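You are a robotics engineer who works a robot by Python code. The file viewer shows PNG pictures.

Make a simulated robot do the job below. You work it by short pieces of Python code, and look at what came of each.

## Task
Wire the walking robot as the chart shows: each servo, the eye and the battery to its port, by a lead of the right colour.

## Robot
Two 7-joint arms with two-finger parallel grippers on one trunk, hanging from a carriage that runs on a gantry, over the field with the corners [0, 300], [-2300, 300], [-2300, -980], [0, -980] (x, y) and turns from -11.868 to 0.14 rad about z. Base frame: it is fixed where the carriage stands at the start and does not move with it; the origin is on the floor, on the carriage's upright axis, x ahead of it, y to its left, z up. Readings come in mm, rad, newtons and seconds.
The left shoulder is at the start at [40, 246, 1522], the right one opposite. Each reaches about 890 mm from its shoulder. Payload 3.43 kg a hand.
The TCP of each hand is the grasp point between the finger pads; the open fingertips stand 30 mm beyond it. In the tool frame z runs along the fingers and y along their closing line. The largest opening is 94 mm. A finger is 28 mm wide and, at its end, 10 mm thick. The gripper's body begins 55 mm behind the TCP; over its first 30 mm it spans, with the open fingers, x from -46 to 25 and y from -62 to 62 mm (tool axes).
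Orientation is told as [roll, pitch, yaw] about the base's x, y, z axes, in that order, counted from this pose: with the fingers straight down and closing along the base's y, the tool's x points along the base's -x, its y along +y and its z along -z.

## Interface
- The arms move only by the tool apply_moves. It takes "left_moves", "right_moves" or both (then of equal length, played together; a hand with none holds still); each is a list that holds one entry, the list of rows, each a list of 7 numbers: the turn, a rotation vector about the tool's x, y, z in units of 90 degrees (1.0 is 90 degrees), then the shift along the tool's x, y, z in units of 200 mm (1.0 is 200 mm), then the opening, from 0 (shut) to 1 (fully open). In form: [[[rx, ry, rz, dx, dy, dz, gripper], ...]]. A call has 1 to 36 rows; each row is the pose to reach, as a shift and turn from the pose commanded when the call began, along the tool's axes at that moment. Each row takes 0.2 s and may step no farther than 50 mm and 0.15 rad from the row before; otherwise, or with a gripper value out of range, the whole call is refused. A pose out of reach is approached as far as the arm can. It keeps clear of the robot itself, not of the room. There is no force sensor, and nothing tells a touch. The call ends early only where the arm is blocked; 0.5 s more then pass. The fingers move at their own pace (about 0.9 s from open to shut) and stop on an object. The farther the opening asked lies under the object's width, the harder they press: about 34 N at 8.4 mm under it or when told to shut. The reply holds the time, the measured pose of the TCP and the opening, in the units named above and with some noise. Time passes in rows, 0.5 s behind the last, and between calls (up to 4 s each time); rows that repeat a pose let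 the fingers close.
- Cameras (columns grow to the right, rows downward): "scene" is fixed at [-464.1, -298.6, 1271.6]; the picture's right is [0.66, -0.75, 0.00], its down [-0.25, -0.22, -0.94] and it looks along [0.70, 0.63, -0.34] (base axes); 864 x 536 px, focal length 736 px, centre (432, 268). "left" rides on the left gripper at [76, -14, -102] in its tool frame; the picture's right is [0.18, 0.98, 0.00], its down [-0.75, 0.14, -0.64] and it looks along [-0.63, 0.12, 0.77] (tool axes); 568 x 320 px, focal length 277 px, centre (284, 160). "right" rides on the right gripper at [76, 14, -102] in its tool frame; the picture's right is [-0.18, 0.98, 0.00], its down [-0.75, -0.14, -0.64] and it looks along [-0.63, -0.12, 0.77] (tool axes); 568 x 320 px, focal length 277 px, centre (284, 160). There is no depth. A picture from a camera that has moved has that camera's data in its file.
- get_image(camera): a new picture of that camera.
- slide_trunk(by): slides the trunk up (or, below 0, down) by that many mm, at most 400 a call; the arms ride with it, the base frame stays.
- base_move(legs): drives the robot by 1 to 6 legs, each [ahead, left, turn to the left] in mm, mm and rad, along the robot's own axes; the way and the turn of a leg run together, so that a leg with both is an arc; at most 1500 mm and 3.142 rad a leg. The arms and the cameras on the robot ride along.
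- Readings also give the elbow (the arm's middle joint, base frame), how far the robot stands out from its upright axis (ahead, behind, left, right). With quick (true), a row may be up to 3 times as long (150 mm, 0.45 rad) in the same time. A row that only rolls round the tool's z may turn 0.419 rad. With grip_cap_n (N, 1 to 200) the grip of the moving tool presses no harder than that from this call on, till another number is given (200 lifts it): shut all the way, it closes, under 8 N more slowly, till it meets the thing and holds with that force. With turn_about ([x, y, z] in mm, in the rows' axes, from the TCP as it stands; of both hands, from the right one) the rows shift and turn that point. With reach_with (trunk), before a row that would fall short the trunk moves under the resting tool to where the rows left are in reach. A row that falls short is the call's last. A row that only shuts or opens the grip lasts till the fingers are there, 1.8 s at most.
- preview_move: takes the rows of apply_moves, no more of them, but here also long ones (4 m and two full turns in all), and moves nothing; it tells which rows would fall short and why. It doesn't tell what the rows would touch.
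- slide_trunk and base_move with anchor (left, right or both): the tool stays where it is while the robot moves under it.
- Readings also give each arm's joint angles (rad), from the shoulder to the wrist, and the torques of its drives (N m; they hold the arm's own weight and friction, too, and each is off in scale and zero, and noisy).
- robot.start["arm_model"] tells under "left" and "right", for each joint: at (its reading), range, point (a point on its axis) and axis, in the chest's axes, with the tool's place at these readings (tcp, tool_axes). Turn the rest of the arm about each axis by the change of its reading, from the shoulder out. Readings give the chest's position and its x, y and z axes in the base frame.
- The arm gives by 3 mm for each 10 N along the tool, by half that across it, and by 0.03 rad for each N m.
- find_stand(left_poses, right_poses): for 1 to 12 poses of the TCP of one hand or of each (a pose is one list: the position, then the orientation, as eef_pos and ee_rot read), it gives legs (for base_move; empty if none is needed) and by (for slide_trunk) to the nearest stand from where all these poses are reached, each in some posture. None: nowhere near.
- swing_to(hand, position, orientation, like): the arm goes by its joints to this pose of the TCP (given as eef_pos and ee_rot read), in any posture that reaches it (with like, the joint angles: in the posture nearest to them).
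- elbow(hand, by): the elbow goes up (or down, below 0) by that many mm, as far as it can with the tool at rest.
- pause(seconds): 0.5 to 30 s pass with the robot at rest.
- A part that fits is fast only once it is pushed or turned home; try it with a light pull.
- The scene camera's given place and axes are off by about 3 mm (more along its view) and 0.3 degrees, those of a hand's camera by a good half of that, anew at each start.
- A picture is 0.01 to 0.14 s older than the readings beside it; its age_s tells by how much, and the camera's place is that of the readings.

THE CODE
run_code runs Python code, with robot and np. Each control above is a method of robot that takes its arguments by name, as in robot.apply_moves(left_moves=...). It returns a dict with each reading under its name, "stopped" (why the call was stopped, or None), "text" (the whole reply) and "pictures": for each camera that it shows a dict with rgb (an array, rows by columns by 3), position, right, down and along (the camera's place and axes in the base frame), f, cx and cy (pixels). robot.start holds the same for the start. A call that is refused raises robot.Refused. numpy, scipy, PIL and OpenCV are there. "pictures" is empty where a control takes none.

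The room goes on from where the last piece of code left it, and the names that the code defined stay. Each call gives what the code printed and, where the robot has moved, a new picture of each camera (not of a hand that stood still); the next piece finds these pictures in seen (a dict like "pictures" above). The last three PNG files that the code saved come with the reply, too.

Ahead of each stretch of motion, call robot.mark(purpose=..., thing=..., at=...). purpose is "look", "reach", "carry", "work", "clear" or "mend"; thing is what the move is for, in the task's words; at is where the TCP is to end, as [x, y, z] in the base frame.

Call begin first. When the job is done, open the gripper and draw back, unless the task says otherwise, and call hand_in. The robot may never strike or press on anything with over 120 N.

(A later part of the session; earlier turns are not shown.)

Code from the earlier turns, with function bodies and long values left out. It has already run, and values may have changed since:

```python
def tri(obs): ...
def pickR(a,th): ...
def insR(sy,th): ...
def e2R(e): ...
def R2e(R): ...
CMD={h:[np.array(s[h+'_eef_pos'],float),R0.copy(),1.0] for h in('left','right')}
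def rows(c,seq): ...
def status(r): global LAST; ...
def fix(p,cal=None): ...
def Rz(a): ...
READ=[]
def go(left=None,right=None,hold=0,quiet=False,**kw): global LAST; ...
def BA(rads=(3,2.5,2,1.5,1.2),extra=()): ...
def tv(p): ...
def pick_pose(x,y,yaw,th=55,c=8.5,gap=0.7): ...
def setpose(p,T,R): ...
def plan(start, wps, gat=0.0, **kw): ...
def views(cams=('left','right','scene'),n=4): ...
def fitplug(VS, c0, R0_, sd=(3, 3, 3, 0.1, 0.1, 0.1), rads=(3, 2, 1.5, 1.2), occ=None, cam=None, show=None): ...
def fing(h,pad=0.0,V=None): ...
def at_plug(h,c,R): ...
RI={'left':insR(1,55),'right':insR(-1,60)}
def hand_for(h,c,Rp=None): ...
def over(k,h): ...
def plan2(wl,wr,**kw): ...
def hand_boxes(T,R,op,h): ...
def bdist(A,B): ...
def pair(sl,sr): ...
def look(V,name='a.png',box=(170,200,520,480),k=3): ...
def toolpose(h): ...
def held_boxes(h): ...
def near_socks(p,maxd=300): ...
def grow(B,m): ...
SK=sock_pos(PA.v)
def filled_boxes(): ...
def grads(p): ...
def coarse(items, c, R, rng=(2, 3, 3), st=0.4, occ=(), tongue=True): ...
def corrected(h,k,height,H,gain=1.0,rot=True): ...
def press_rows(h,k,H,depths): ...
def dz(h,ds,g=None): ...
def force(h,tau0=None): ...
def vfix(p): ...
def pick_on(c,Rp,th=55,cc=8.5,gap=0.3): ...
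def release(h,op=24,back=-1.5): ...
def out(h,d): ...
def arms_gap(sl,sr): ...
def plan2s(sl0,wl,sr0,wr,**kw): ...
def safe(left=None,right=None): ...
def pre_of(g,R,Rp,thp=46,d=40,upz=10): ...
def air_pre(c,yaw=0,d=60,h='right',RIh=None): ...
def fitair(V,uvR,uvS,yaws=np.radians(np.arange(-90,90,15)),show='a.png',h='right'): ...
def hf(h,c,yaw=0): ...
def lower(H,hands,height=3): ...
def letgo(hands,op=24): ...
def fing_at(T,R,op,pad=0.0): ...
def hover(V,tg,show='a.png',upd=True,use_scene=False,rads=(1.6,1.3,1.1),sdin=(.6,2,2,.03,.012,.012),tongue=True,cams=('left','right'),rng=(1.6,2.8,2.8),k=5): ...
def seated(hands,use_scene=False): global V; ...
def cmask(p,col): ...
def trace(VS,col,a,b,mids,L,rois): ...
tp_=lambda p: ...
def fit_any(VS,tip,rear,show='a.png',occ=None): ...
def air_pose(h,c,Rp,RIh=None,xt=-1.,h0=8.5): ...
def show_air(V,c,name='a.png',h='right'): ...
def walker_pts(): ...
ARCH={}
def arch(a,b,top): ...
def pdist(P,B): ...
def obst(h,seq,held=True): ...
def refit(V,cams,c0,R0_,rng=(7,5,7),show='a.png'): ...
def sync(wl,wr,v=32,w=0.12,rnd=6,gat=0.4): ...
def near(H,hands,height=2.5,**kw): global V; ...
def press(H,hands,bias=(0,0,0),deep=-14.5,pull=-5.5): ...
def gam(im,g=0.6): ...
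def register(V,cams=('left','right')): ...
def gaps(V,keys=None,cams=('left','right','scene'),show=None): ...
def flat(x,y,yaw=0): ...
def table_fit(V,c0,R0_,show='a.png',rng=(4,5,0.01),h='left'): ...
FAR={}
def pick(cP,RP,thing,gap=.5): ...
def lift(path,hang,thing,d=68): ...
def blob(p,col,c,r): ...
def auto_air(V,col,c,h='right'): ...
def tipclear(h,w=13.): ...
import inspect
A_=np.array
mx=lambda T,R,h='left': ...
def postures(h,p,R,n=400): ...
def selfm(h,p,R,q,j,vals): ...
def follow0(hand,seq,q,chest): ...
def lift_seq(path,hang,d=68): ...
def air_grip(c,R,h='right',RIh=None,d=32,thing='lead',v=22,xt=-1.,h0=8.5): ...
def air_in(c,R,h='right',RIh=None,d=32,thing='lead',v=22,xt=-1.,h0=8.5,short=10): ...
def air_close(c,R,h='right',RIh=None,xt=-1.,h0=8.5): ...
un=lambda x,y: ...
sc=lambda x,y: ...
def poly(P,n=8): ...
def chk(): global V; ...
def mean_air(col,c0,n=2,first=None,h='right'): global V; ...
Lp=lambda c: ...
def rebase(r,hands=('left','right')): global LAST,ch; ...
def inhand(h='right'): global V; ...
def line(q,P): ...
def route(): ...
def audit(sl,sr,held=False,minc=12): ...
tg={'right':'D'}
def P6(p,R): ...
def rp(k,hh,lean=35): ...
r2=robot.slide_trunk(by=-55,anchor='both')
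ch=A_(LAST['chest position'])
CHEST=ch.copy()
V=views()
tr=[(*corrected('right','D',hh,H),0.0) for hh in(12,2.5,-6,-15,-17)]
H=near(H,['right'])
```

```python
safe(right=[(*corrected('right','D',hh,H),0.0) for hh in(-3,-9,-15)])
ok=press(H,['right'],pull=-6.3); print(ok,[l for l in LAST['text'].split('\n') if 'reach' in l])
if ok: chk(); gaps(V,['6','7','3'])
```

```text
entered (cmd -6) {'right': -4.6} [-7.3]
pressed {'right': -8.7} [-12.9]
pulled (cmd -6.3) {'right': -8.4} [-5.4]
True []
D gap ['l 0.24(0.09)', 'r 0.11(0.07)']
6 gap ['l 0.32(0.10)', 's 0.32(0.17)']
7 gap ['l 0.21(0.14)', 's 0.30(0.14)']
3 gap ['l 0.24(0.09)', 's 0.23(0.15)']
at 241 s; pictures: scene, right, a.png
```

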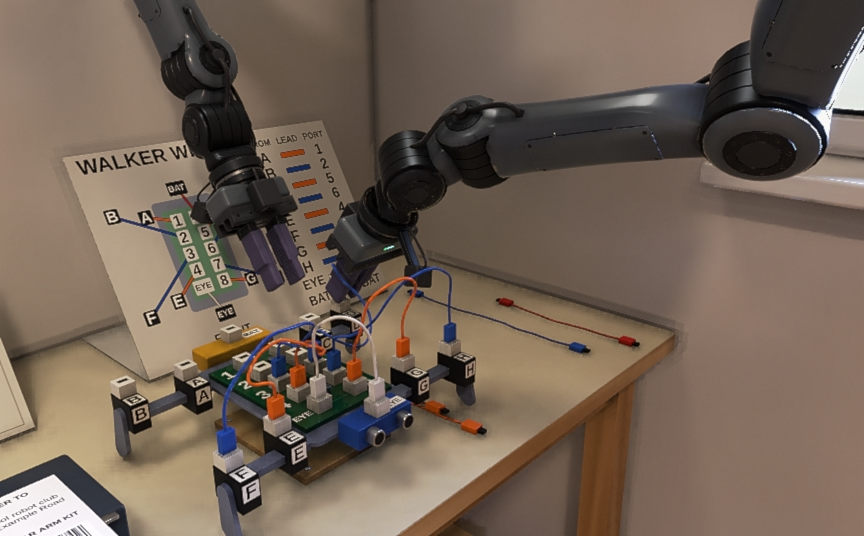

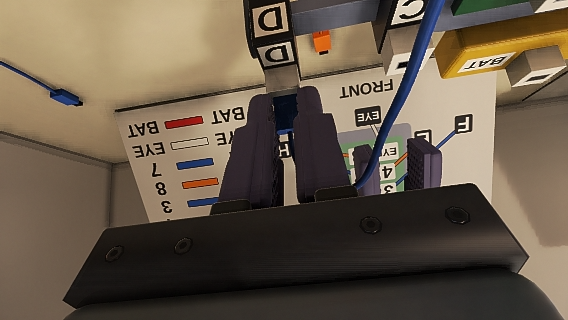

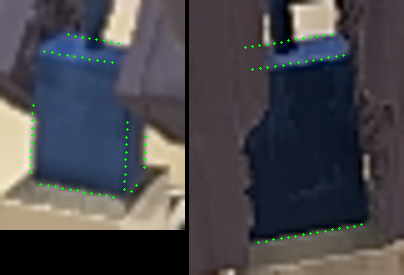

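```python
import time
ch=A_(LAST['chest position'])
def tf(stand,p,R):
    bx,by,hd,bz=stand; Q=Rz(-hd); return P6(ch+Q@(A_(p,float)-[bx,by,bz]),Q@R)
def rpose(k,hh,lean=35):
    R=insR(-1,90-lean); return SK[k]+[0,0,10+hh]-R@[-1.2,0,30.6],R
def lpose(k,hh):
    R=RI['left']; return SK[k]+[0,0,10+hh]-R@[-9,0,30.2],R
def reach(stand,right=None,left=None):
    kw={}
    if right: kw['right_poses']=[tf(stand,*x) for x in right]
    if left: kw['left_poses']=[tf(stand,*x) for x in left]
    o=robot.find_stand(**kw); return o['text'].replace('\n',' ').replace('legs: []','.').replace('by: 0.0','').replace('legs: ','').replace('.0','')
t0=time.time()
for hd in(-.35,-.6):
    by=285-(246*np.cos(hd)+40*np.sin(hd))
    for bx in(-40,-140):
        for bz in(1470,):
            st=(bx,by,hd,bz)
            print(np.round(st,2),{k:reach(st,right=[rpose(k,hh,30 if k=='BAT' else 35) for hh in(-8,35)]) for k in('A','B','C','BAT')},round(time.time()-t0))
```

```text
[ -40.     67.63   -0.35 1470.  ] {'A': '. ', 'B': '. by: -100', 'C': '[[0, 75, 0]] ', 'BAT': '. '} 2
[-140.     67.63   -0.35 1470.  ] {'A': '. ', 'B': '. by: -100', 'C': '[[0, 75, 0]] ', 'BAT': '[[0, 75, 0]] '} 3
[ -40.    104.55   -0.6  1470.  ] {'A': '. ', 'B': '. ', 'C': '. ', 'BAT': '. '} 4
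[-140.    104.55   -0.6  1470.  ] {'A': '. ', 'B': '. ', 'C': '[[0, 75, 0]] ', 'BAT': '[[0, 75, 0]] '} 6
at 241 s; pictures: scene
```

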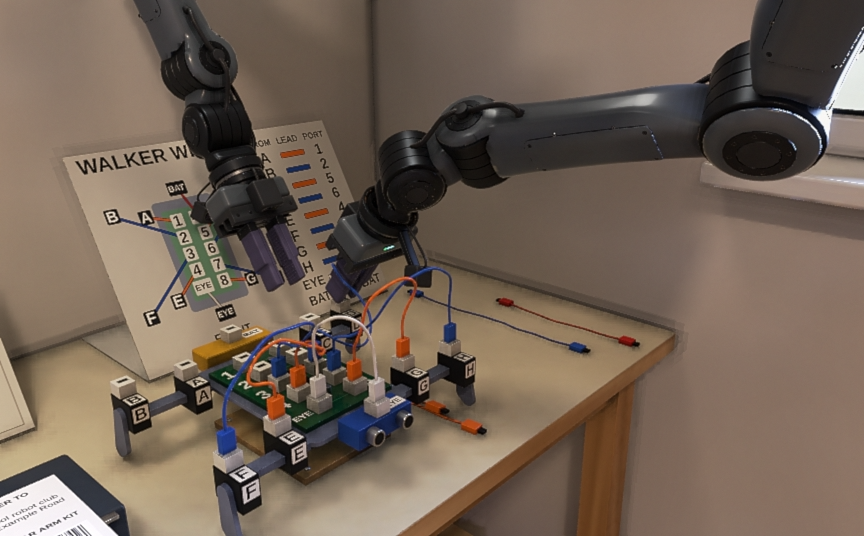

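```python
def tfp(stand,p,R):
    bx,by,hd,bz=stand; Q=Rz(-hd); return ch+Q@(A_(p,float)-[bx,by,bz]),Q@R
def prev_right(stand,k,lean=35,extra=0):
    p,R=rpose(k,0,lean); W=[(p+[0,-120,70],R),(p+[0,-40,60],R),(p+[0,extra,30],R),(p+[0,extra,-15],R)]
    W=[out('right',90)[:2]]+[tfp(stand,*w) for w in W]
    sr=[(a,b,0.) for a,b in W]; sl=[(A_([250,480,1000.]),CMD['left'][1],.3)]*len(sr); sl[0]=(CMD['left'][0]+[0,50,30],CMD['left'][1],.3)
    t=robot.preview_move(left_moves=[rows(CMD['left'],sl)],right_moves=[rows(CMD['right'],sr)])['text']
    return t
def slack(stand,k,lean=35):
    best=None
    for e in(0,10,20,35):
        t=prev_right(stand,k,lean,e)
        if t.startswith('every'): best=e
        else: return best if best is not None else t[t.find('(')+1:][:48]
    return best
for hd in(-.35,-.5):
    by=285-(246*np.cos(hd)+40*np.sin(hd))
    for bx in(-20,-70):
        for bz in(1440,1490):
            st=(bx,by,hd,bz)
            print(np.round(st,2),{k:slack(st,k,30 if k=='BAT' else 35) for k in('A','B','C','BAT')})
```

```text
[ -20.     67.63   -0.35 1440.  ] {'A': "row 3: the arm would meet the robot's body; shor", 'B': "row 2: the arm would meet the robot's body; shor", 'C': "row 4: the arm would meet the robot's body; shor", 'BAT': "row 3: the arm would meet the robot's body; shor"}
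[ -20.     67.63   -0.35 1490.  ] {'A': "row 4: the arm would meet the robot's body; shor", 'B': "row 2: the arm would meet the robot's body; shor", 'C': "row 4: the arm would meet the robot's body; shor", 'BAT': "row 3: the arm would meet the robot's body; shor"}
[ -70.     67.63   -0.35 1440.  ] {'A': "row 3: the arm would meet the robot's body; shor", 'B': "row 3: the arm would meet the robot's body; shor", 'C': "row 4: the arm would meet the robot's body; shor", 'BAT': "row 3: the arm would meet the robot's body; shor"}
[ -70.     67.63   -0.35 1490.  ] {'A': "row 3: the arm would meet the robot's body; shor", 'B': "row 4: the arm would meet the robot's body; shor", 'C': "row 4: the arm would meet the robot's body; shor", 'BAT': "row 4: the arm would meet the robot's body; shor"}
[ -20.     88.29   -0.5  1440.  ] {'A': "row 4: the arm would meet the robot's body; shor", 'B': "row 2: the arm would meet the robot's body; shor", 'C': "row 4: the arm would meet the robot's body; shor", 'BAT': "row 3: the arm would meet the robot's body; shor"}
[ -20.     88.29   -0.5  1490.  ] {'A': 20, 'B': 35, 'C': "row 4: the arm would meet the robot's body; shor", 'BAT': "row 4: the arm would meet the robot's body; shor"}
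[ -70.     88.29   -0.5  1440.  ] {'A': "row 3: the arm would meet the robot's body; shor", 'B': "row 3: the arm would meet the robot's body; shor", 'C': "row 4: the arm would meet the robot's body; shor", 'BAT': "row 4: the arm would meet the robot's body; shor"}
[ -70.     88.29   -0.5  1490.  ] {'A': "row 4: the arm would meet the robot's body; shor", 'B': 10, 'C': "row 4: the arm would meet the robot's body; shor", 'BAT': "row 4: the arm would meet the robot's body; shor"}
at 241 s; pictures: scene
```

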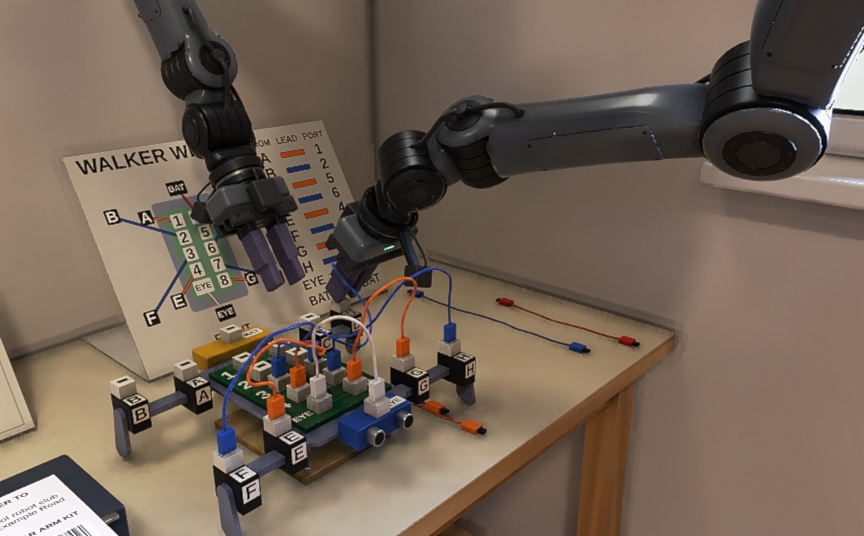

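```python
for k in('B','A','C','BAT'):
    for fw in(150,220,290):
        bx=SK[k][0]-fw
        print(k,round(bx),{bz:str(slack((bx,36.5,0,bz),k,30 if k=='BAT' else 35))[:34] for bz in(1437,1465,1490)})
```

```text
B -330 {1437: 'row 5: the arm would meet the robo', 1465: 'row 4: the arm would meet the robo', 1490: 'row 4: the arm would meet the robo'}
B -400 {1437: '0', 1465: 'row 5: the arm would meet the robo', 1490: 'row 5: the arm would meet the robo'}
B -470 {1437: '0', 1465: 'row 5: the arm would meet the robo', 1490: 'row 5: the arm would meet the robo'}
A -268 {1437: '0', 1465: '0', 1490: 'row 5: the arm would meet the robo'}
A -338 {1437: '20', 1465: '10', 1490: 'row 5: the arm would meet the robo'}
A -408 {1437: '20', 1465: '0', 1490: 'row 5: the arm would meet the robo'}
C -100 {1437: '0', 1465: '0', 1490: 'row 5: the arm would meet the robo'}
C -170 {1437: '20', 1465: '10', 1490: 'row 5: the arm would meet the robo'}
C -240 {1437: '20', 1465: '0', 1490: 'row 5: the arm would meet the robo'}
BAT -160 {1437: '0', 1465: 'row 5: the arm would meet the robo', 1490: 'row 5: the arm would meet the robo'}
BAT -230 {1437: '10', 1465: '0', 1490: 'row 5: the arm would meet the robo'}
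BAT -300 {1437: '10', 1465: '0', 1490: 'row 5: the arm would meet the robo'}
at 241 s; pictures: scene
```

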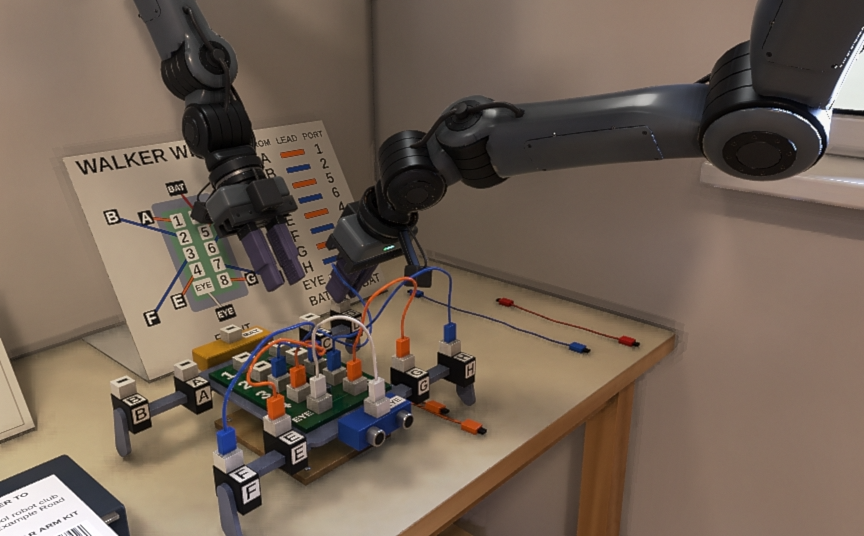

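```python
ARCH['D6']=poly([[-10,282,920],[-10,276,940],[5,255,945],[45,255,955],[70,310,965],[88,370,985],[108,385,975],[112,378,930]],4)
cP,RP=FAR['b350']; gL,RL=pick_on(cP,RP,gap=.5); preL,Rp_=pre_of(gL,RL,RP)
def route():
    wl=[(A_([58,432,975.]),RI['left'],None),(A_([150,445,1010.]),pickR((0,1),-25),None),(A_([280,405,980.]),pickR((0,1),10),None),(preL,Rp_,None)]
    wr=[(CMD['right'][0]+[0,-26,62],CMD['right'][1],None),(A_([185,255,1035.]),RI['right'],None),(A_([245,140,985.]),RI['right'],None),(A_([265,50,915.]),RI['right'],44)]
    return sync(wl,wr,v=40,rnd=5)
sl,sr=route(); audit(sl,sr); safe(sl,sr)
```

```text
left 17 True margin 0.08 j5 {'wallx': 70, 'wally': 25, 'sill': 116, 'chart': 24, 'table': 37, 'walker': 22}
left walker [ 40  42  45  56  66  70  78  93 112 132 144 145 147 154 158 163 165]
right 17 True margin 0.17 j2 {'wallx': 169, 'wally': 329, 'sill': 81, 'chart': 181, 'table': 69, 'walker': 16}
right walker [  8  38  72  98 109 100  83  82  88  99 104 106 109 114 122 130 133]
right H7 [  0   0  26  55  66  72  63  73  85 100 111 120 130 142 155 165 169]
right D6 [  5  11  33  68 103 126 129 146 164 181 195 207 221 235 249 259 264]
hands gap [ 26  40  70 100 130 154 171 181 185 190 195 198 187 176 170 168 168] 
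plug dist [ 65  73  95 120 148 170 186 202 220 239 261 283 306 329 350 364 371]
both: every row is in reach
arms gap [ 47  59  84 111 139 159 173 180 186 191 198 199 194 189 176 167 163]
at 241 s; pictures: scene
```

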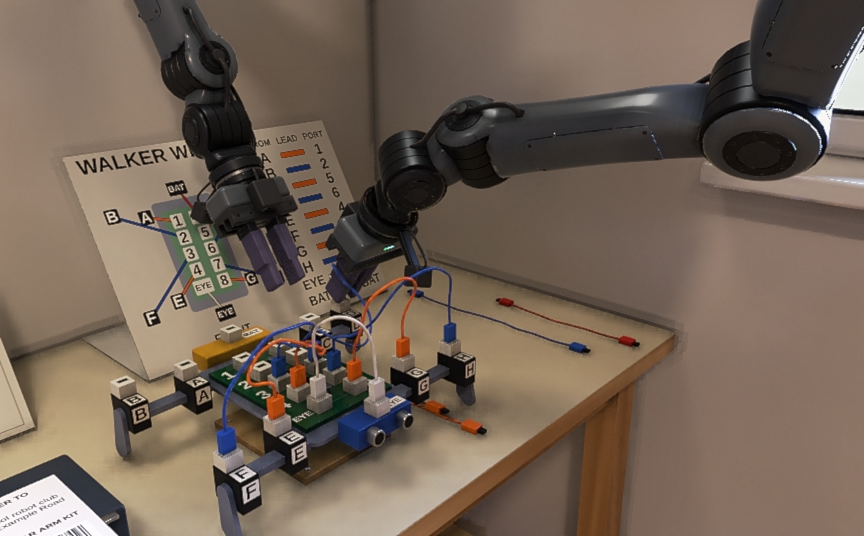

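```python
letgo(['right'],op=23)
sl,sr=sync([(A_([60,434,977.]),RI['left'],None)],[(CMD['right'][0]+[2,-28,60],CMD['right'][1],None)],v=24); safe(sl,sr)
r=go(left=sl,right=sr)
```

```text
l [ 60.8 435.  976.7] err [ 0.8  1.  -0.3] [-1.  7.  0.] op 23.0 q [ 0.7   1.8  -1.92  2.08 -0.36  0.31  0.04]
r [ 114.   332.  1000.2] err [ 1.7  2.3 -3.2] [-0.  4.  1.] op 22.9 q [ 0.7  -0.19 -1.69  1.58 -0.71 -0.81  1.14]
t 242.9 chest [-40.3, 36.5, 1437.4]
at 243 s; pictures: scene, right, left
```

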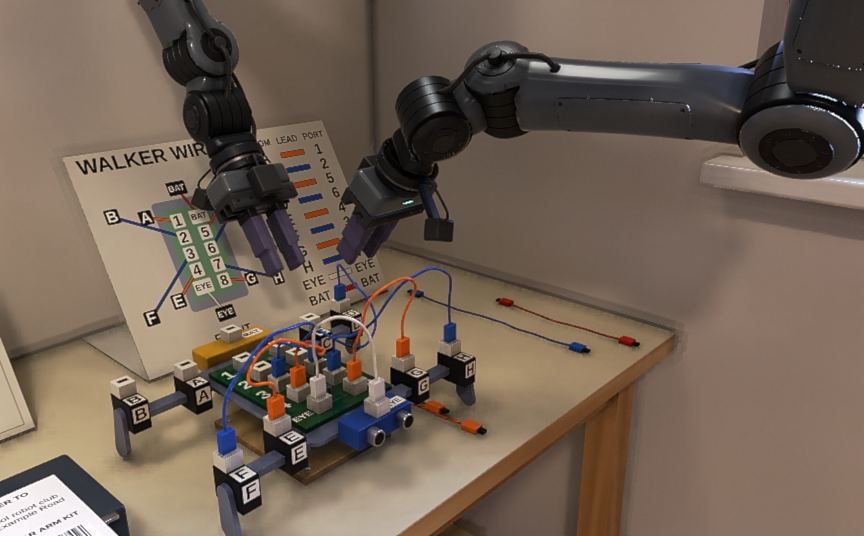

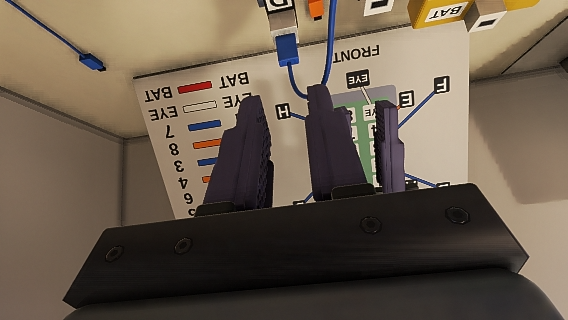

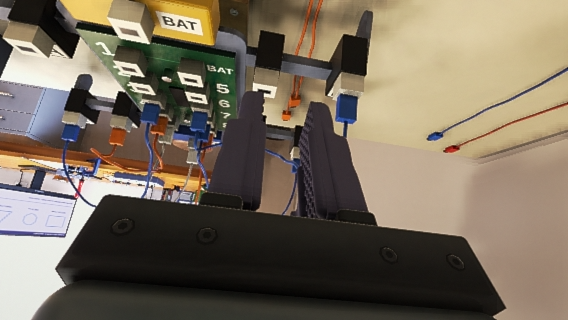

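```python
ARCH['D6']=poly([[-10,282,920],[-10,276,940],[5,255,942],[50,250,940],[80,310,940],[95,365,965],[108,378,962],[112,378,930]],4)
wl=[(A_([150,445,1005.]),pickR((0,1),-25),None),(A_([280,405,980.]),pickR((0,1),10),None),(preL,Rp_,None)]
wr=[(A_([190,255,1030.]),RI['right'],None),(A_([245,140,985.]),RI['right'],None),(A_([265,50,915.]),RI['right'],44)]
sl,sr=sync(wl,wr,v=40,rnd=5); audit(sl,sr); safe(sl,sr)
robot.mark(purpose='reach',thing='blue lead',at=preL.tolist())
r=go(left=sl,right=sr)
V=views(); cP,RP=table_fit(V,cP,RP)
```

```text
left 15 True margin 0.08 j5 {'wallx': 70, 'wally': 25, 'sill': 116, 'chart': 26, 'table': 37, 'walker': 39}
left walker [ 45  52  61  66  73  87 107 128 143 145 147 154 157 162 165]
right 15 True margin 0.25 j2 {'wallx': 169, 'wally': 362, 'sill': 81, 'chart': 233, 'table': 69, 'walker': 65}
right walker [ 66  85 108  99  92  91  87  97 103 106 109 114 122 129 133]
right H7 [ 20  45  60  70  74  83  84  97 110 119 129 141 154 165 169]
hands gap [ 66  89 120 148 166 180 184 189 194 198 188 177 170 168 168] 
plug dist [ 92 112 140 165 181 198 216 236 257 281 304 328 349 364 371]
both: every row is in reach
arms gap [ 82 103 131 155 169 179 184 190 197 200 194 190 176 167 163]
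l [345.5 411.5 883.7] err [ 0.7 -1.4 -1.5] [-2.  5. -1.] op 23.0 q [ 1.17  0.39 -2.24  1.31 -1.46 -0.55  1.25]
r [266.6  51.4 913.7] err [ 1.6  1.4 -1.3] [4. 2. 0.] op 43.8 q [ 0.73  0.58 -1.58  1.79 -0.62 -0.37  0.73]
t 246.3 chest [-40.3, 36.5, 1437.2]
  fit [(104, 0.25)] sd [0.04 0.05 0.05] [0.1 0.1 0.3]
plug [344.92 461.5  823.82] yaw -0.5
at 246 s; pictures: scene, right, left, a.png
```

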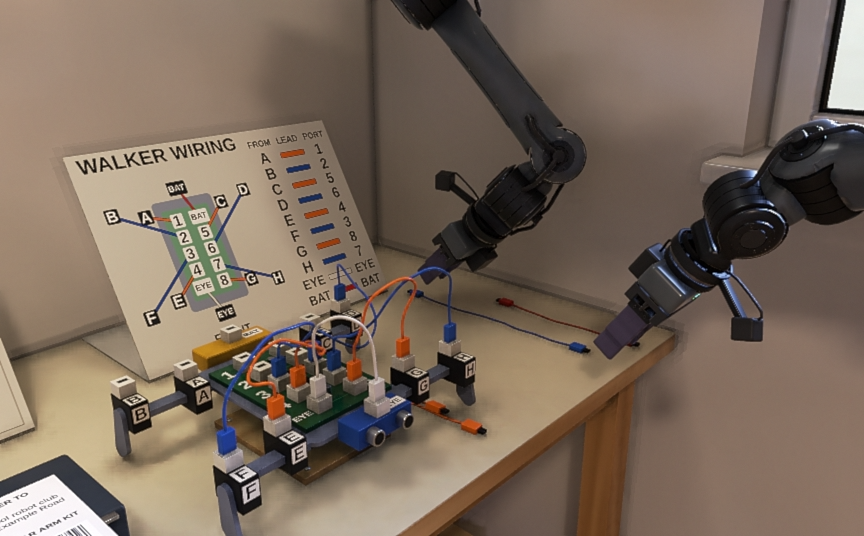

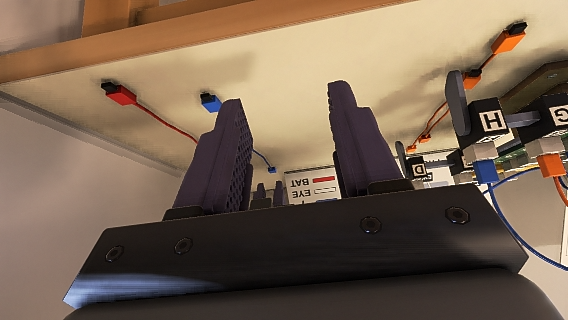

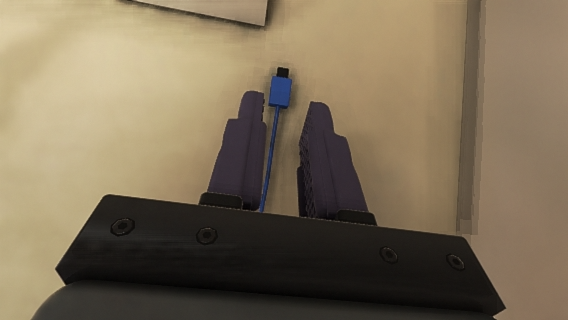

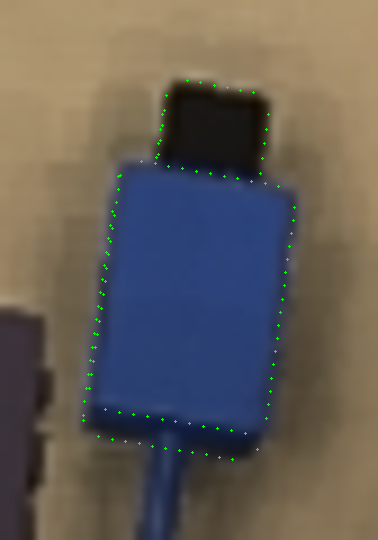

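```python
r=pick(cP,RP,'blue lead'); assert 11.5<r['left_opening']<14.2
hang=(276,186,868)
sl,sr=lift_seq([((cP[0],cP[1]-13,875),48,0),((328,395,1000),12,-4),((302,305,1085),-22,-10),((280,216,1107),-35,-14)],hang,d=72)
audit(sl,sr,'left'); safe(sl,sr)
robot.mark(purpose='carry',thing='blue lead',at=sl[-1][0].tolist())
r=go(left=sl,right=sr); print(r['left_elbow'])
```

```text
l [345.8 441.3 848.5] err [ 1.1 -1.6 -0.1] [-5.  5. -2.] op 12.8 q [ 1.04  0.26 -2.35  1.01 -1.42 -0.53  1.2 ]
r [266.6  51.5 913.8] err [ 1.6  1.5 -1.2] [ 1.  1. -0.] op 43.8 q [ 0.73  0.58 -1.58  1.79 -0.62 -0.37  0.73]
t 248.2 chest [-40.3, 36.5, 1437.2]
left 17 True margin 0.05 j5 {'wallx': 73, 'wally': 47, 'sill': 125, 'chart': 55, 'table': 14, 'walker': 145}
left walker [164 165 169 173 180 190 202 204 206 210 215 220 227 236 231 227 226]
right 17 True margin 0.71 j4 {'wallx': 158, 'wally': 584, 'sill': 70, 'chart': 398, 'table': 43, 'walker': 108}
right walker [133 133 133 133 133 133 133 133 133 133 133 133 131 127 124 122 121]
hands gap [163 183 197 223 255 281 294 301 304 307 296 281 260 227 197 177 168] 
plug dist [402 393 381 372 364 358 352 346 338 328 320 313 302 283 268 261 259]
both: every row is in reach
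arms gap [158 171 200 235 259 283 297 304 307 308 296 285 266 236 206 187 178]
l [ 285.4  240.6 1126.4] err [-0.6  0.5 -0.1] [-6.  7. -2.] op 12.8 q [ 1.64  1.24 -1.98  2.23 -0.88  0.28  0.74]
r [276.9  97.  890.5] err [ 0.9  0.2 -2.1] [1. 2. 1.] op 43.8 q [ 0.73  0.43 -1.59  1.62 -0.6  -0.36  0.72]
t 252.1 chest [-40.3, 36.5, 1437.3]
[138.9, 593.7, 1436.0]
at 252 s; pictures: scene, right, left
```

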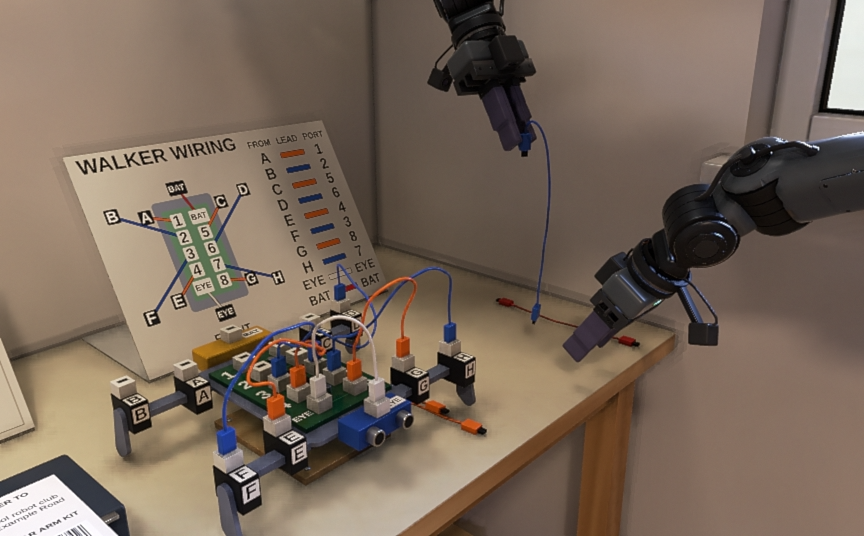

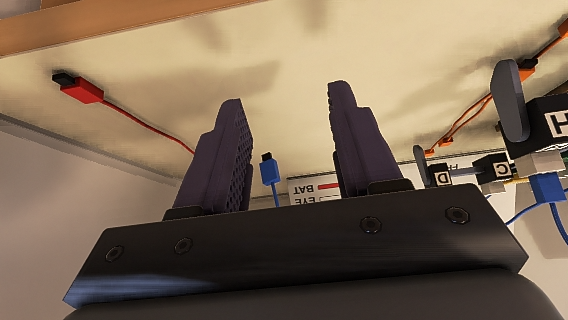

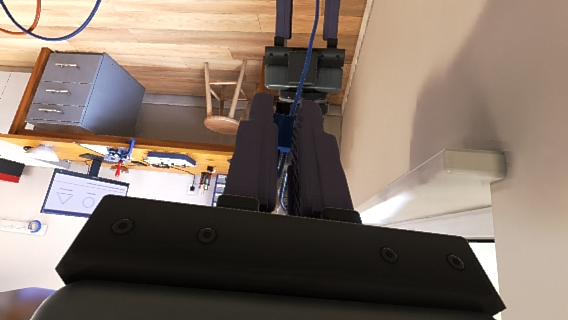

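```python
robot.pause(seconds=3.0)
V=views(); cA,RA=auto_air(V,'blue',A_(hang))
```

```text
[284.42 183.35 868.05] [array([ 0. , -0.1]), array([ 0., -0.])]
  fit [(84, 0.25), (37, 0.3)] sd [0.07 0.07 0.13] [0.7 0.9 0.4]
start yaw 15.0 plug [284.21 184.74 867.7 ] yaw 10.6 axis [ 0.02  0.02 -1.  ]
at 259 s; pictures: scene, a.png
```

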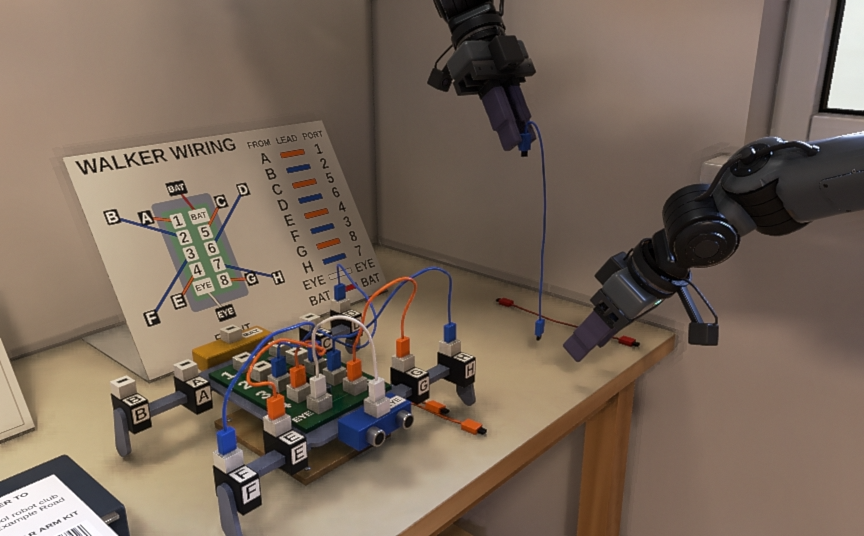

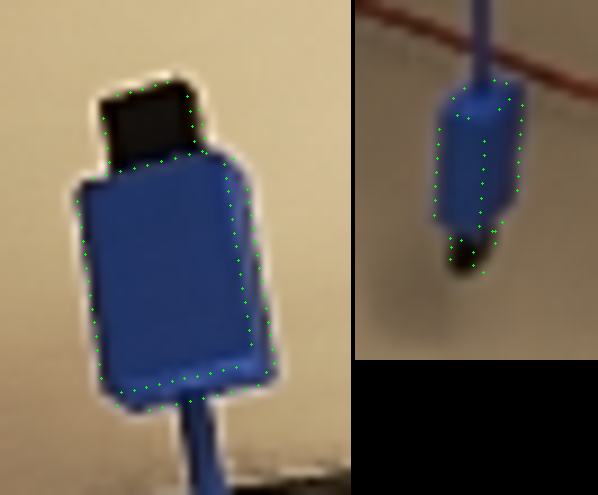

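```python
CMD['right'][0]=CMD['right'][0]+[1,.8,-1.4]
r=air_grip(cA+[0,-.6,0],RA,thing='blue lead',h0=9.7); assert 11.5<r['right_opening']<14.2
inhand()
DBx=A_([-370,12,0.])
wl=[hf('left',(300,262,1085),-.1),hf('left',A_([-58,314,1048])-DBx)]
wr=[hf('right',(245,215,965),.08),hf('right',A_([-142,285,1045])-DBx)]
sl,sr=sync(wl,wr,v=30,rnd=5); audit(sl,sr,True); safe(sl,sr)
```

```text
right 6 True margin 0.62 j2 {'wallx': 128, 'wally': 515, 'sill': 40, 'chart': 329, 'table': 41, 'walker': 101}
right walker [121 122 123 122 121 121]
l [ 285.4  240.9 1126.3] err [-0.6  0.8 -0.2] [-5.  7. -1.] op 12.8 q [ 1.64  1.24 -1.98  2.23 -0.88  0.28  0.74]
r [287.9 165.5 890.5] err [ 0.9 -0.4 -0.6] [-4.  5.  1.] op 13.0 q [ 0.79  0.21 -1.6   1.4  -0.69 -0.26  0.62]
t 261.2 chest [-40.3, 36.5, 1437.3]
  fit [(85, 0.31), (8, 0.23)] sd [0.07 0.15 0.31] [0.6 1.1 0.3]
shift [-0.29 -0.44  0.16] turn [ 0.64 -0.71 -0.29] at [284.55 184.36 868.14]
right in tool [-2.5  0.  29.3] finger over the socket top when home: 3.4 lowest 0.6 at -12.4
left 9 True margin 0.28 j4 {'wallx': 127, 'wally': 37, 'sill': 194, 'chart': 160, 'table': 218, 'walker': 209}
left walker [226 227 230 232 233 226 219 215 213]
right 9 True margin 0.40 j2 {'wallx': 132, 'wally': 427, 'sill': 44, 'chart': 319, 'table': 52, 'walker': 100}
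right walker [123 121 121 118 117 125 138 150 156]
hands gap [108  93  80  67  62  62  51  52  53] 
plug dist [228 204 175 149 125 103  91  88  89]
both: every row is in reach
arms gap [117 105  85  72  64  62  69  66  67]
at 261 s; pictures: scene, right, a.png
```

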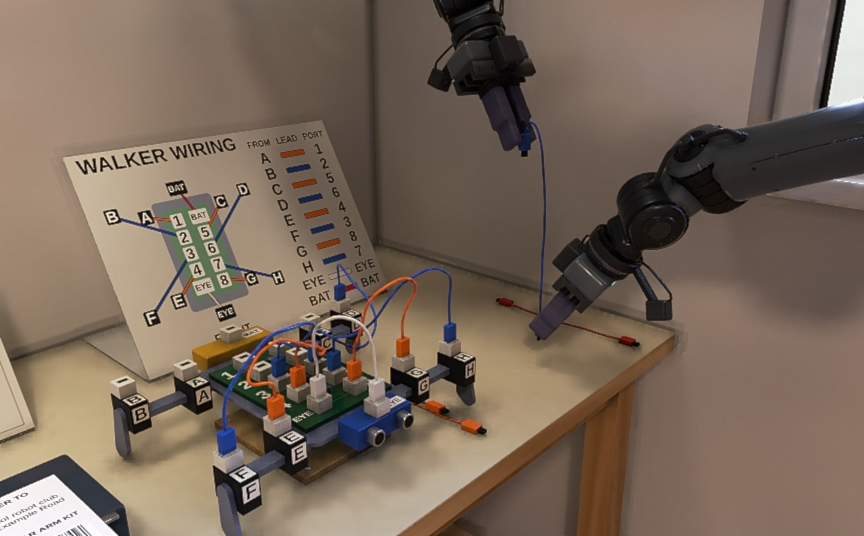

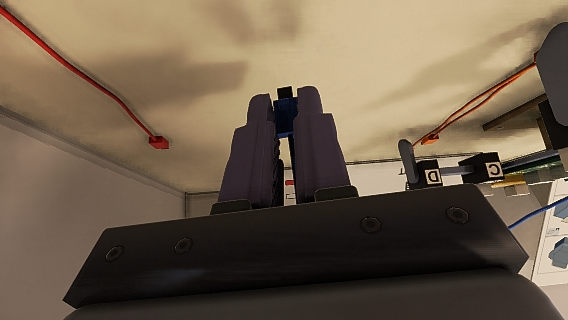

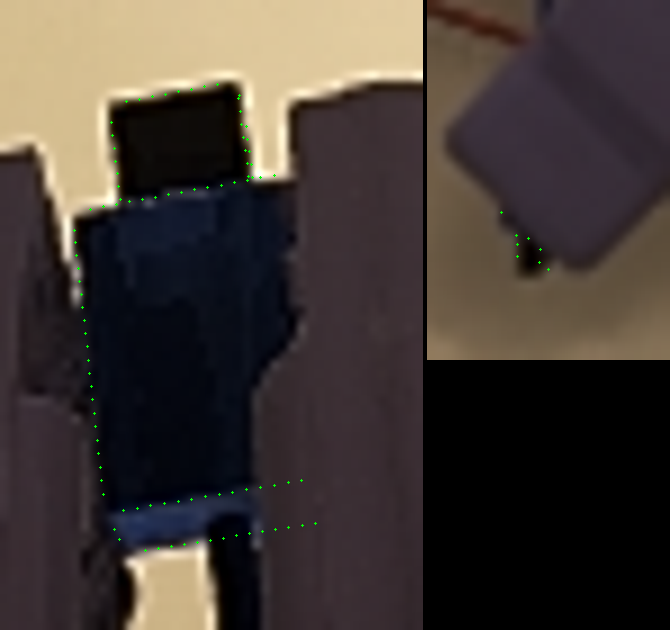

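```python
robot.mark(purpose='carry',thing='blue lead to 2 and B',at=hf('left',over('2',22))[0].tolist())
r=go(left=sl,right=sr); print(r['left_elbow'],r['right_elbow'])
```

```text
l [ 311.3  326.1 1067.6] err [-0.7 -0.8  0.1] [-2.  2. -5.] op 12.8 q [ 1.52  1.38 -2.02  2.05 -0.78  0.28  0.62]
r [ 229.   254.5 1066.9] err [ 1.1  0.1 -0.9] [-2.  1.  6.] op 13.0 q [ 0.89 -0.   -1.43  1.75 -1.09 -0.64  1.34]
t 263.5 chest [-40.4, 36.5, 1436.9]
[87.6, 609.0, 1416.7] [266.1, -176.1, 1226.4]
at 263 s; pictures: scene, right, left
```

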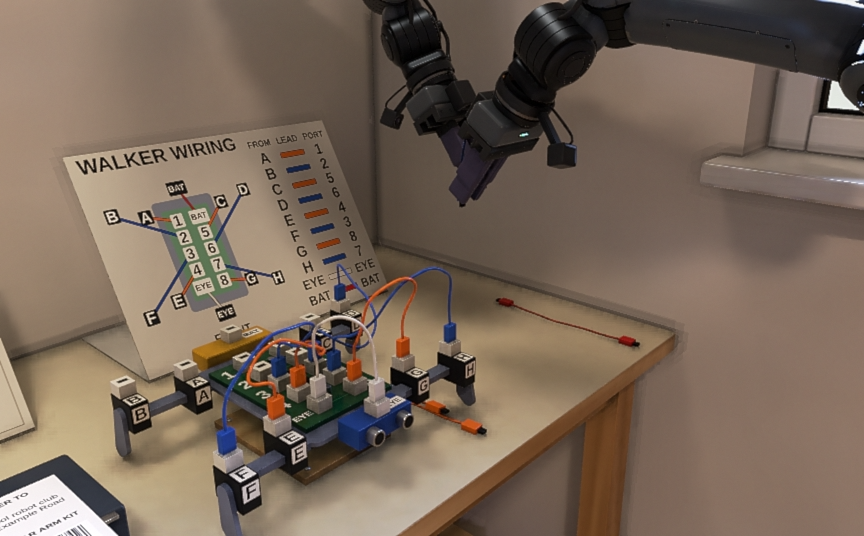

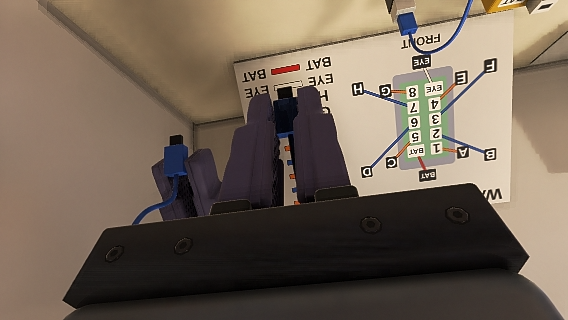

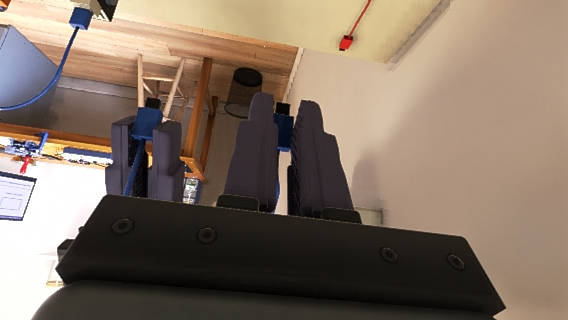

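```python
def bmove(d):
    global LAST,ch,CHEST
    c0=A_(LAST['chest position']); r=robot.base_move(legs=[[float(d[0]),float(d[1]),0]]); 
    ax=A_(r['chest axes']); ax0=A_(LAST['chest axes']); dy=ax[0,1]-ax0[0,1]; c1=A_(r['chest position'])
    for h in CMD:
        CMD[h][0]=c1*[1,1,0]+c0*[0,0,1]+Rz(dy)@(CMD[h][0]-c0); CMD[h][1]=Rz(dy)@CMD[h][1]
    print('moved',c1-c0,'turn',dy,r['robot x, y, heading']); status(r); READ.append({k:v for k,v in r.items() if k!='pictures'}); ch=c1; CHEST=ch.copy(); return r
r=bmove(DBx)
```

```text
moved [-367.7   11.1    1.4] turn 0.0031999999999999997 [-407.7, 49.8, 0.003]
l [ -57.6  338.1 1067.3] err [-1.  -1.  -0.2] [-3.  2. -7.] op 12.8 q [ 1.52  1.38 -2.02  2.05 -0.78  0.28  0.62]
r [-140.1  266.3 1066. ] err [ 0.4 -0.1 -1.8] [-3.  1.  7.] op 13.0 q [ 0.89 -0.   -1.43  1.75 -1.09 -0.64  1.34]
t 266.1 chest [-408.1, 47.6, 1438.3]
at 266 s; pictures: scene, right, left
```

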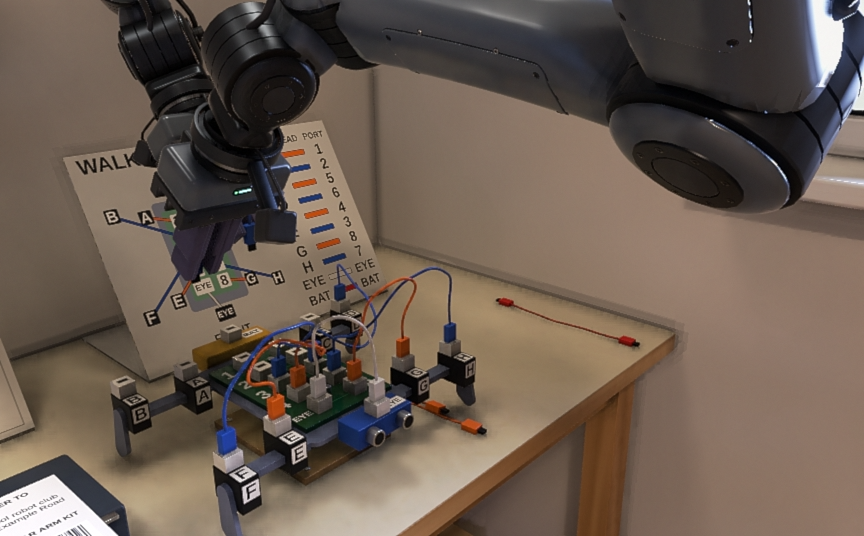

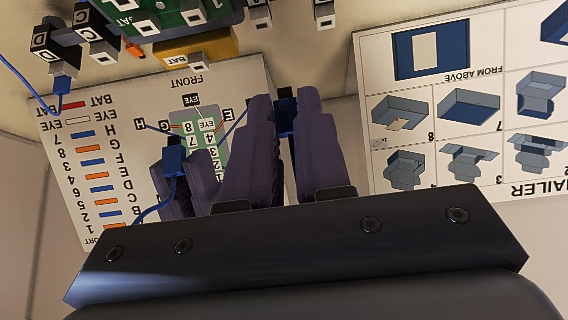

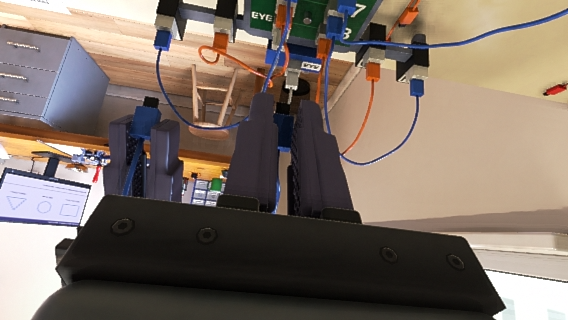

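```python
V=views(); S=fix(V['scene']); qL=fix(V['left'])
def curve3(q1,P1,q2,P2):
    D=poly(P2,10); o=[]
    for a in P1:
        c=[tri([(q1,*a),(q2,*b)]) for b in D]; e=[np.abs(x[1]).sum() for x in c]; i=int(np.argmin(e)); o.append(np.r_[c[i][0],e[i]])
    return A_(o)
print('F3',curve3(S,[(225,410),(232,385),(248,355),(270,334),(295,326),(310,324)],qL,[(160,55),(159,75),(168,102),(188,122),(212,128),(235,126),(250,118),(262,100)]).round())
print('H7',curve3(S,[(450,305),(450,285),(443,272),(430,268),(416,274)],qL,[(417,97),(415,120),(403,143),(385,157),(360,164),(345,158),(335,145)]).round())
print('G8',curve3(S,[(404,320),(410,300),(415,285),(405,279),(385,286),(370,300)],qL,[(372,80),(372,100),(366,122),(355,142),(342,154)]).round())
print('D6',curve3(S,[(375,325),(374,310),(362,292)],qL,[(338,42),(380,42),(420,46),(460,44),(500,34),(540,22),(565,14)]).round())
```

```text
F3 [[-178.  193.  947.    0.]
 [-172.  189.  969.    1.]
 [-156.  187.  991.    2.]
 [-133.  185. 1004.    0.]
 [-107.  184. 1003.    1.]
 [ -87.  189.  996.    0.]]
H7 [[ 108.  189.  954.    0.]
 [  99.  183.  981.    0.]
 [  80.  176. 1003.    0.]
 [  60.  176. 1013.    0.]
 [  82.  216.  991.    0.]]
G8 [[  48.  203.  952.    1.]
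 [  45.  191.  978.    0.]
 [  33.  172. 1003.    0.]
 [  27.  180. 1009.    0.]
 [  34.  216.  990.    1.]
 [  32.  237.  970.    0.]]
D6 [[ 62. 262. 924.   1.]
 [ 77. 278. 933.   0.]
 [ 83. 304. 946.   0.]]
at 266 s; pictures: none, as the robot has not moved
```

```python
ARCH['F3']=poly([[-58,282,920],[-58,276,939],[-58,248,946],[-66,215,978],[-87,189,996],[-120,184,1005],[-156,187,991],[-176,191,960],[-180,192,930]],4)
ARCH['H7']=poly([[-10,250,920],[-10,244,940],[5,222,948],[25,195,990],[60,176,1013],[80,176,1003],[99,183,981],[111,192,930]],4)
ARCH['G8']=poly([[-10,218,920],[-8,205,960],[5,185,995],[27,176,1009],[45,191,978],[50,206,930]],4)
ARCH['D6']=poly([[-10,282,920],[-10,276,940],[20,258,938],[62,262,926],[77,278,933],[83,304,946],[98,365,965],[110,378,960],[112,378,930]],4)
tg={'left':'2'}
sl,sr=sync([hf('left',(-58,317,990)),hf('left',over('2',22))],[hf('right',(-143,290,1012)),hf('right',(-144,294,983))],v=24,rnd=4); audit(sl,sr,True); safe(sl,sr)
r=go(left=sl,right=sr); print(r['left_elbow'])
```

```text
left 7 True margin 0.48 j4 {'wallx': 496, 'wally': 27, 'sill': 502, 'chart': 96, 'table': 110, 'walker': 17}
left walker [105  89  69  51  36  29  24]
right 7 True margin 0.40 j2 {'wallx': 541, 'wally': 406, 'sill': 467, 'chart': 276, 'table': 156, 'walker': 63}
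right walker [120 112 104  96  89  84  81]
hands gap [53 54 53 53 55 56 56] 
plug dist [89 89 91 93 95 97 98]
both: every row is in reach
arms gap [67 67 68 68 63 60 59]
l [-58.9 338.8 960. ] err [-0.7 -0.2  0.6] [-3.  0. -2.] op 12.8 q [ 1.27  1.21 -2.07  1.82 -0.52  0.26  0.52]
r [-142.7  274.  1004.4] err [ 1.4 -1.4 -1.4] [-3.  1. 11.] op 13.0 q [ 0.81  0.01 -1.52  1.62 -0.89 -0.64  1.13]
t 267.8 chest [-408.5, 47.5, 1438.3]
[-234.9, 604.6, 1379.4]
at 268 s; pictures: scene, right, left
```

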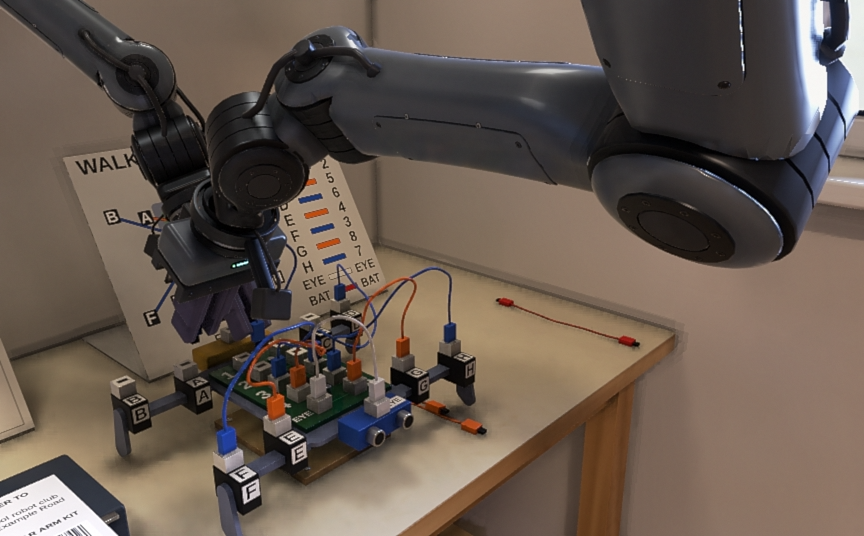

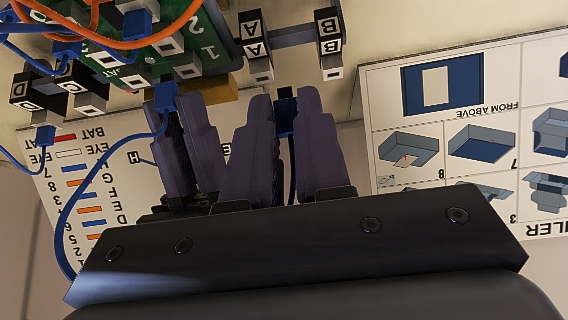

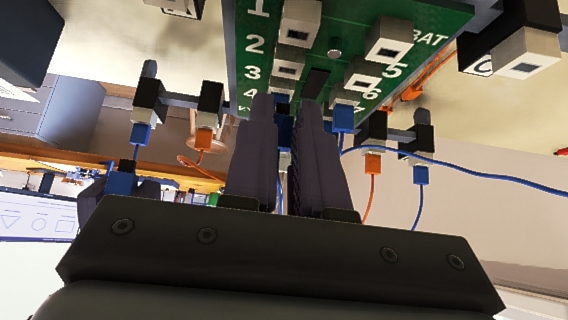

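```python
V=views(); H=hover(V,tg,sdin=(.6,2,2,.05,.012,.012)); tipclear('left')
```

```text
fit [(1305, 0.33), (948, 0.27)] d [array([ 0.6,  0.6,  0.4, -0.4,  0.6, -1.1]), array([ 0.2,  1.3,  0.3, -3.1, -0.9, -2. ])]
left 2 tip-slot [-0.1   0.53 23.29] tilt [ 0.4 -0.2  0. ] inhand change [ 0.03 -0.21  0.13] [ 0.6 -0.2 -0.2] sd [0.05 0.04 0.08]
left in tool [-9.2  0.  30. ] finger over the socket top when home: 3.9 lowest -3.1 at 18.0
at 268 s; pictures: a.png
```

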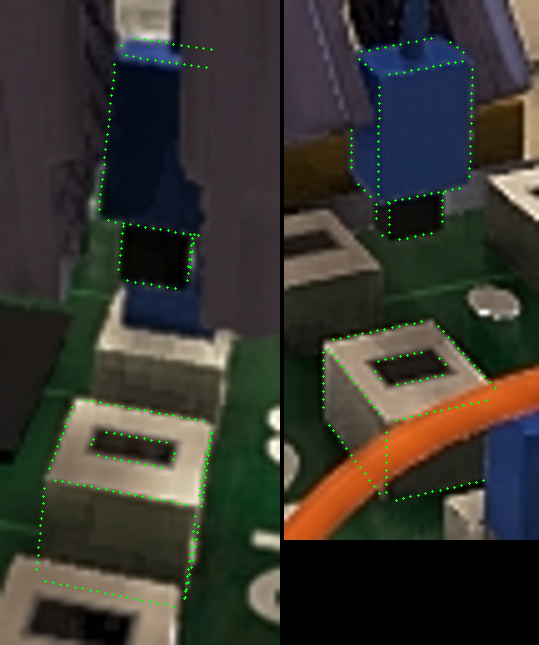

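```python
H=near(H,['left'])
```

```text
l [-59.  339.5 937.6] err [-1.   0.8 -0.8] [-3.  2. -5.] op 12.8 q [ 1.26  1.16 -2.13  1.76 -0.46  0.28  0.52]
r [-142.8  273.9 1004.6] err [ 1.3 -1.5 -1.2] [-3.  1. 11.] op 13.0 q [ 0.81  0.01 -1.52  1.63 -0.9  -0.64  1.14]
t 269.3 chest [-408.7, 48.9, 1435.7]
  fit [(1439, 0.38), (837, 0.28)] d [array([ 1.1,  0.2,  0.5, -0.1,  0.5, -0.7]), array([ 0.3,  1.3,  0.3, -2.5, -0.5, -1.3])]
left 2 tip-slot [0.11 0.23 1.06] tilt [-0.9 -0.1 -0. ] inhand change [-0.01  0.07 -0.13] [-1.  -0.2 -0.3] sd [0.04 0.05 0.07]
at 269 s; pictures: scene, left, a.png
```

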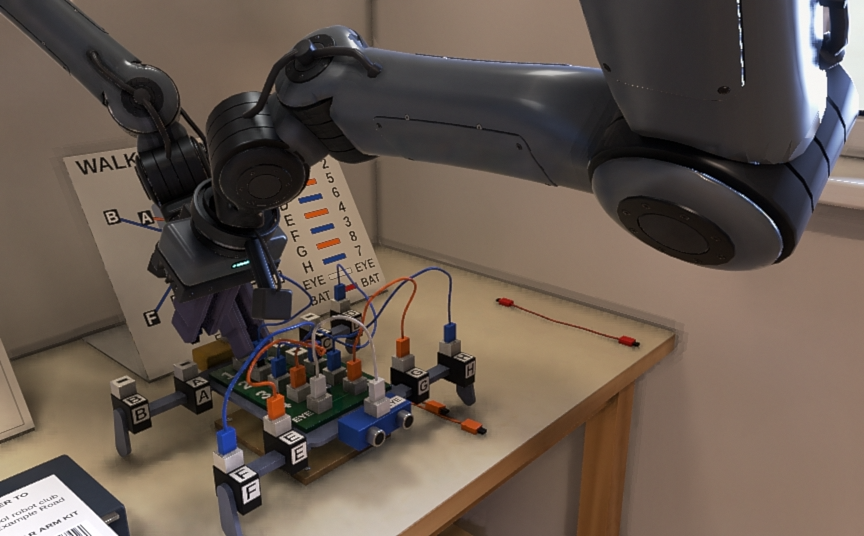

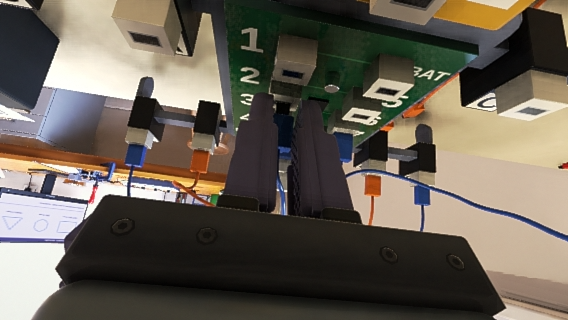

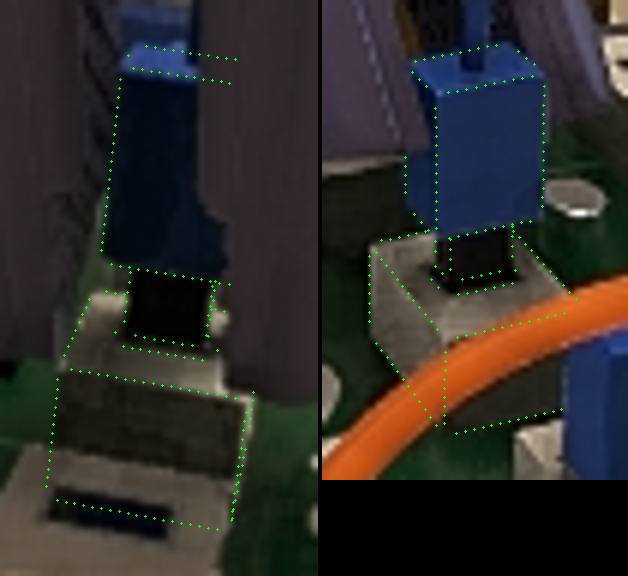

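```python
src=inspect.getsource(press).replace("go(**mk([1.5,0.5,-1.2,-3,-5,-6]),quiet=True)","safe(**mk([-3,-9,deep],0.7)); go(**mk([d for d in[1.5,0.5,-1.2,-3,-5,-6] if d<min(h0.values())]),quiet=True)")
exec(src)
ok=press(H,['left'],pull=-6.3); print(ok)
if ok: chk()
```

```text
entered (cmd -6) {'left': -3.1} [-9.7]
pressed {'left': -7.3} [-15.2]
pulled (cmd -6.3) {'left': -6.0} [2.6]
True
2 gap ['l 0.36(0.08)', 'r 0.38(0.13)', 's 0.51(0.16)']
at 272 s; pictures: scene, left, a.png
```

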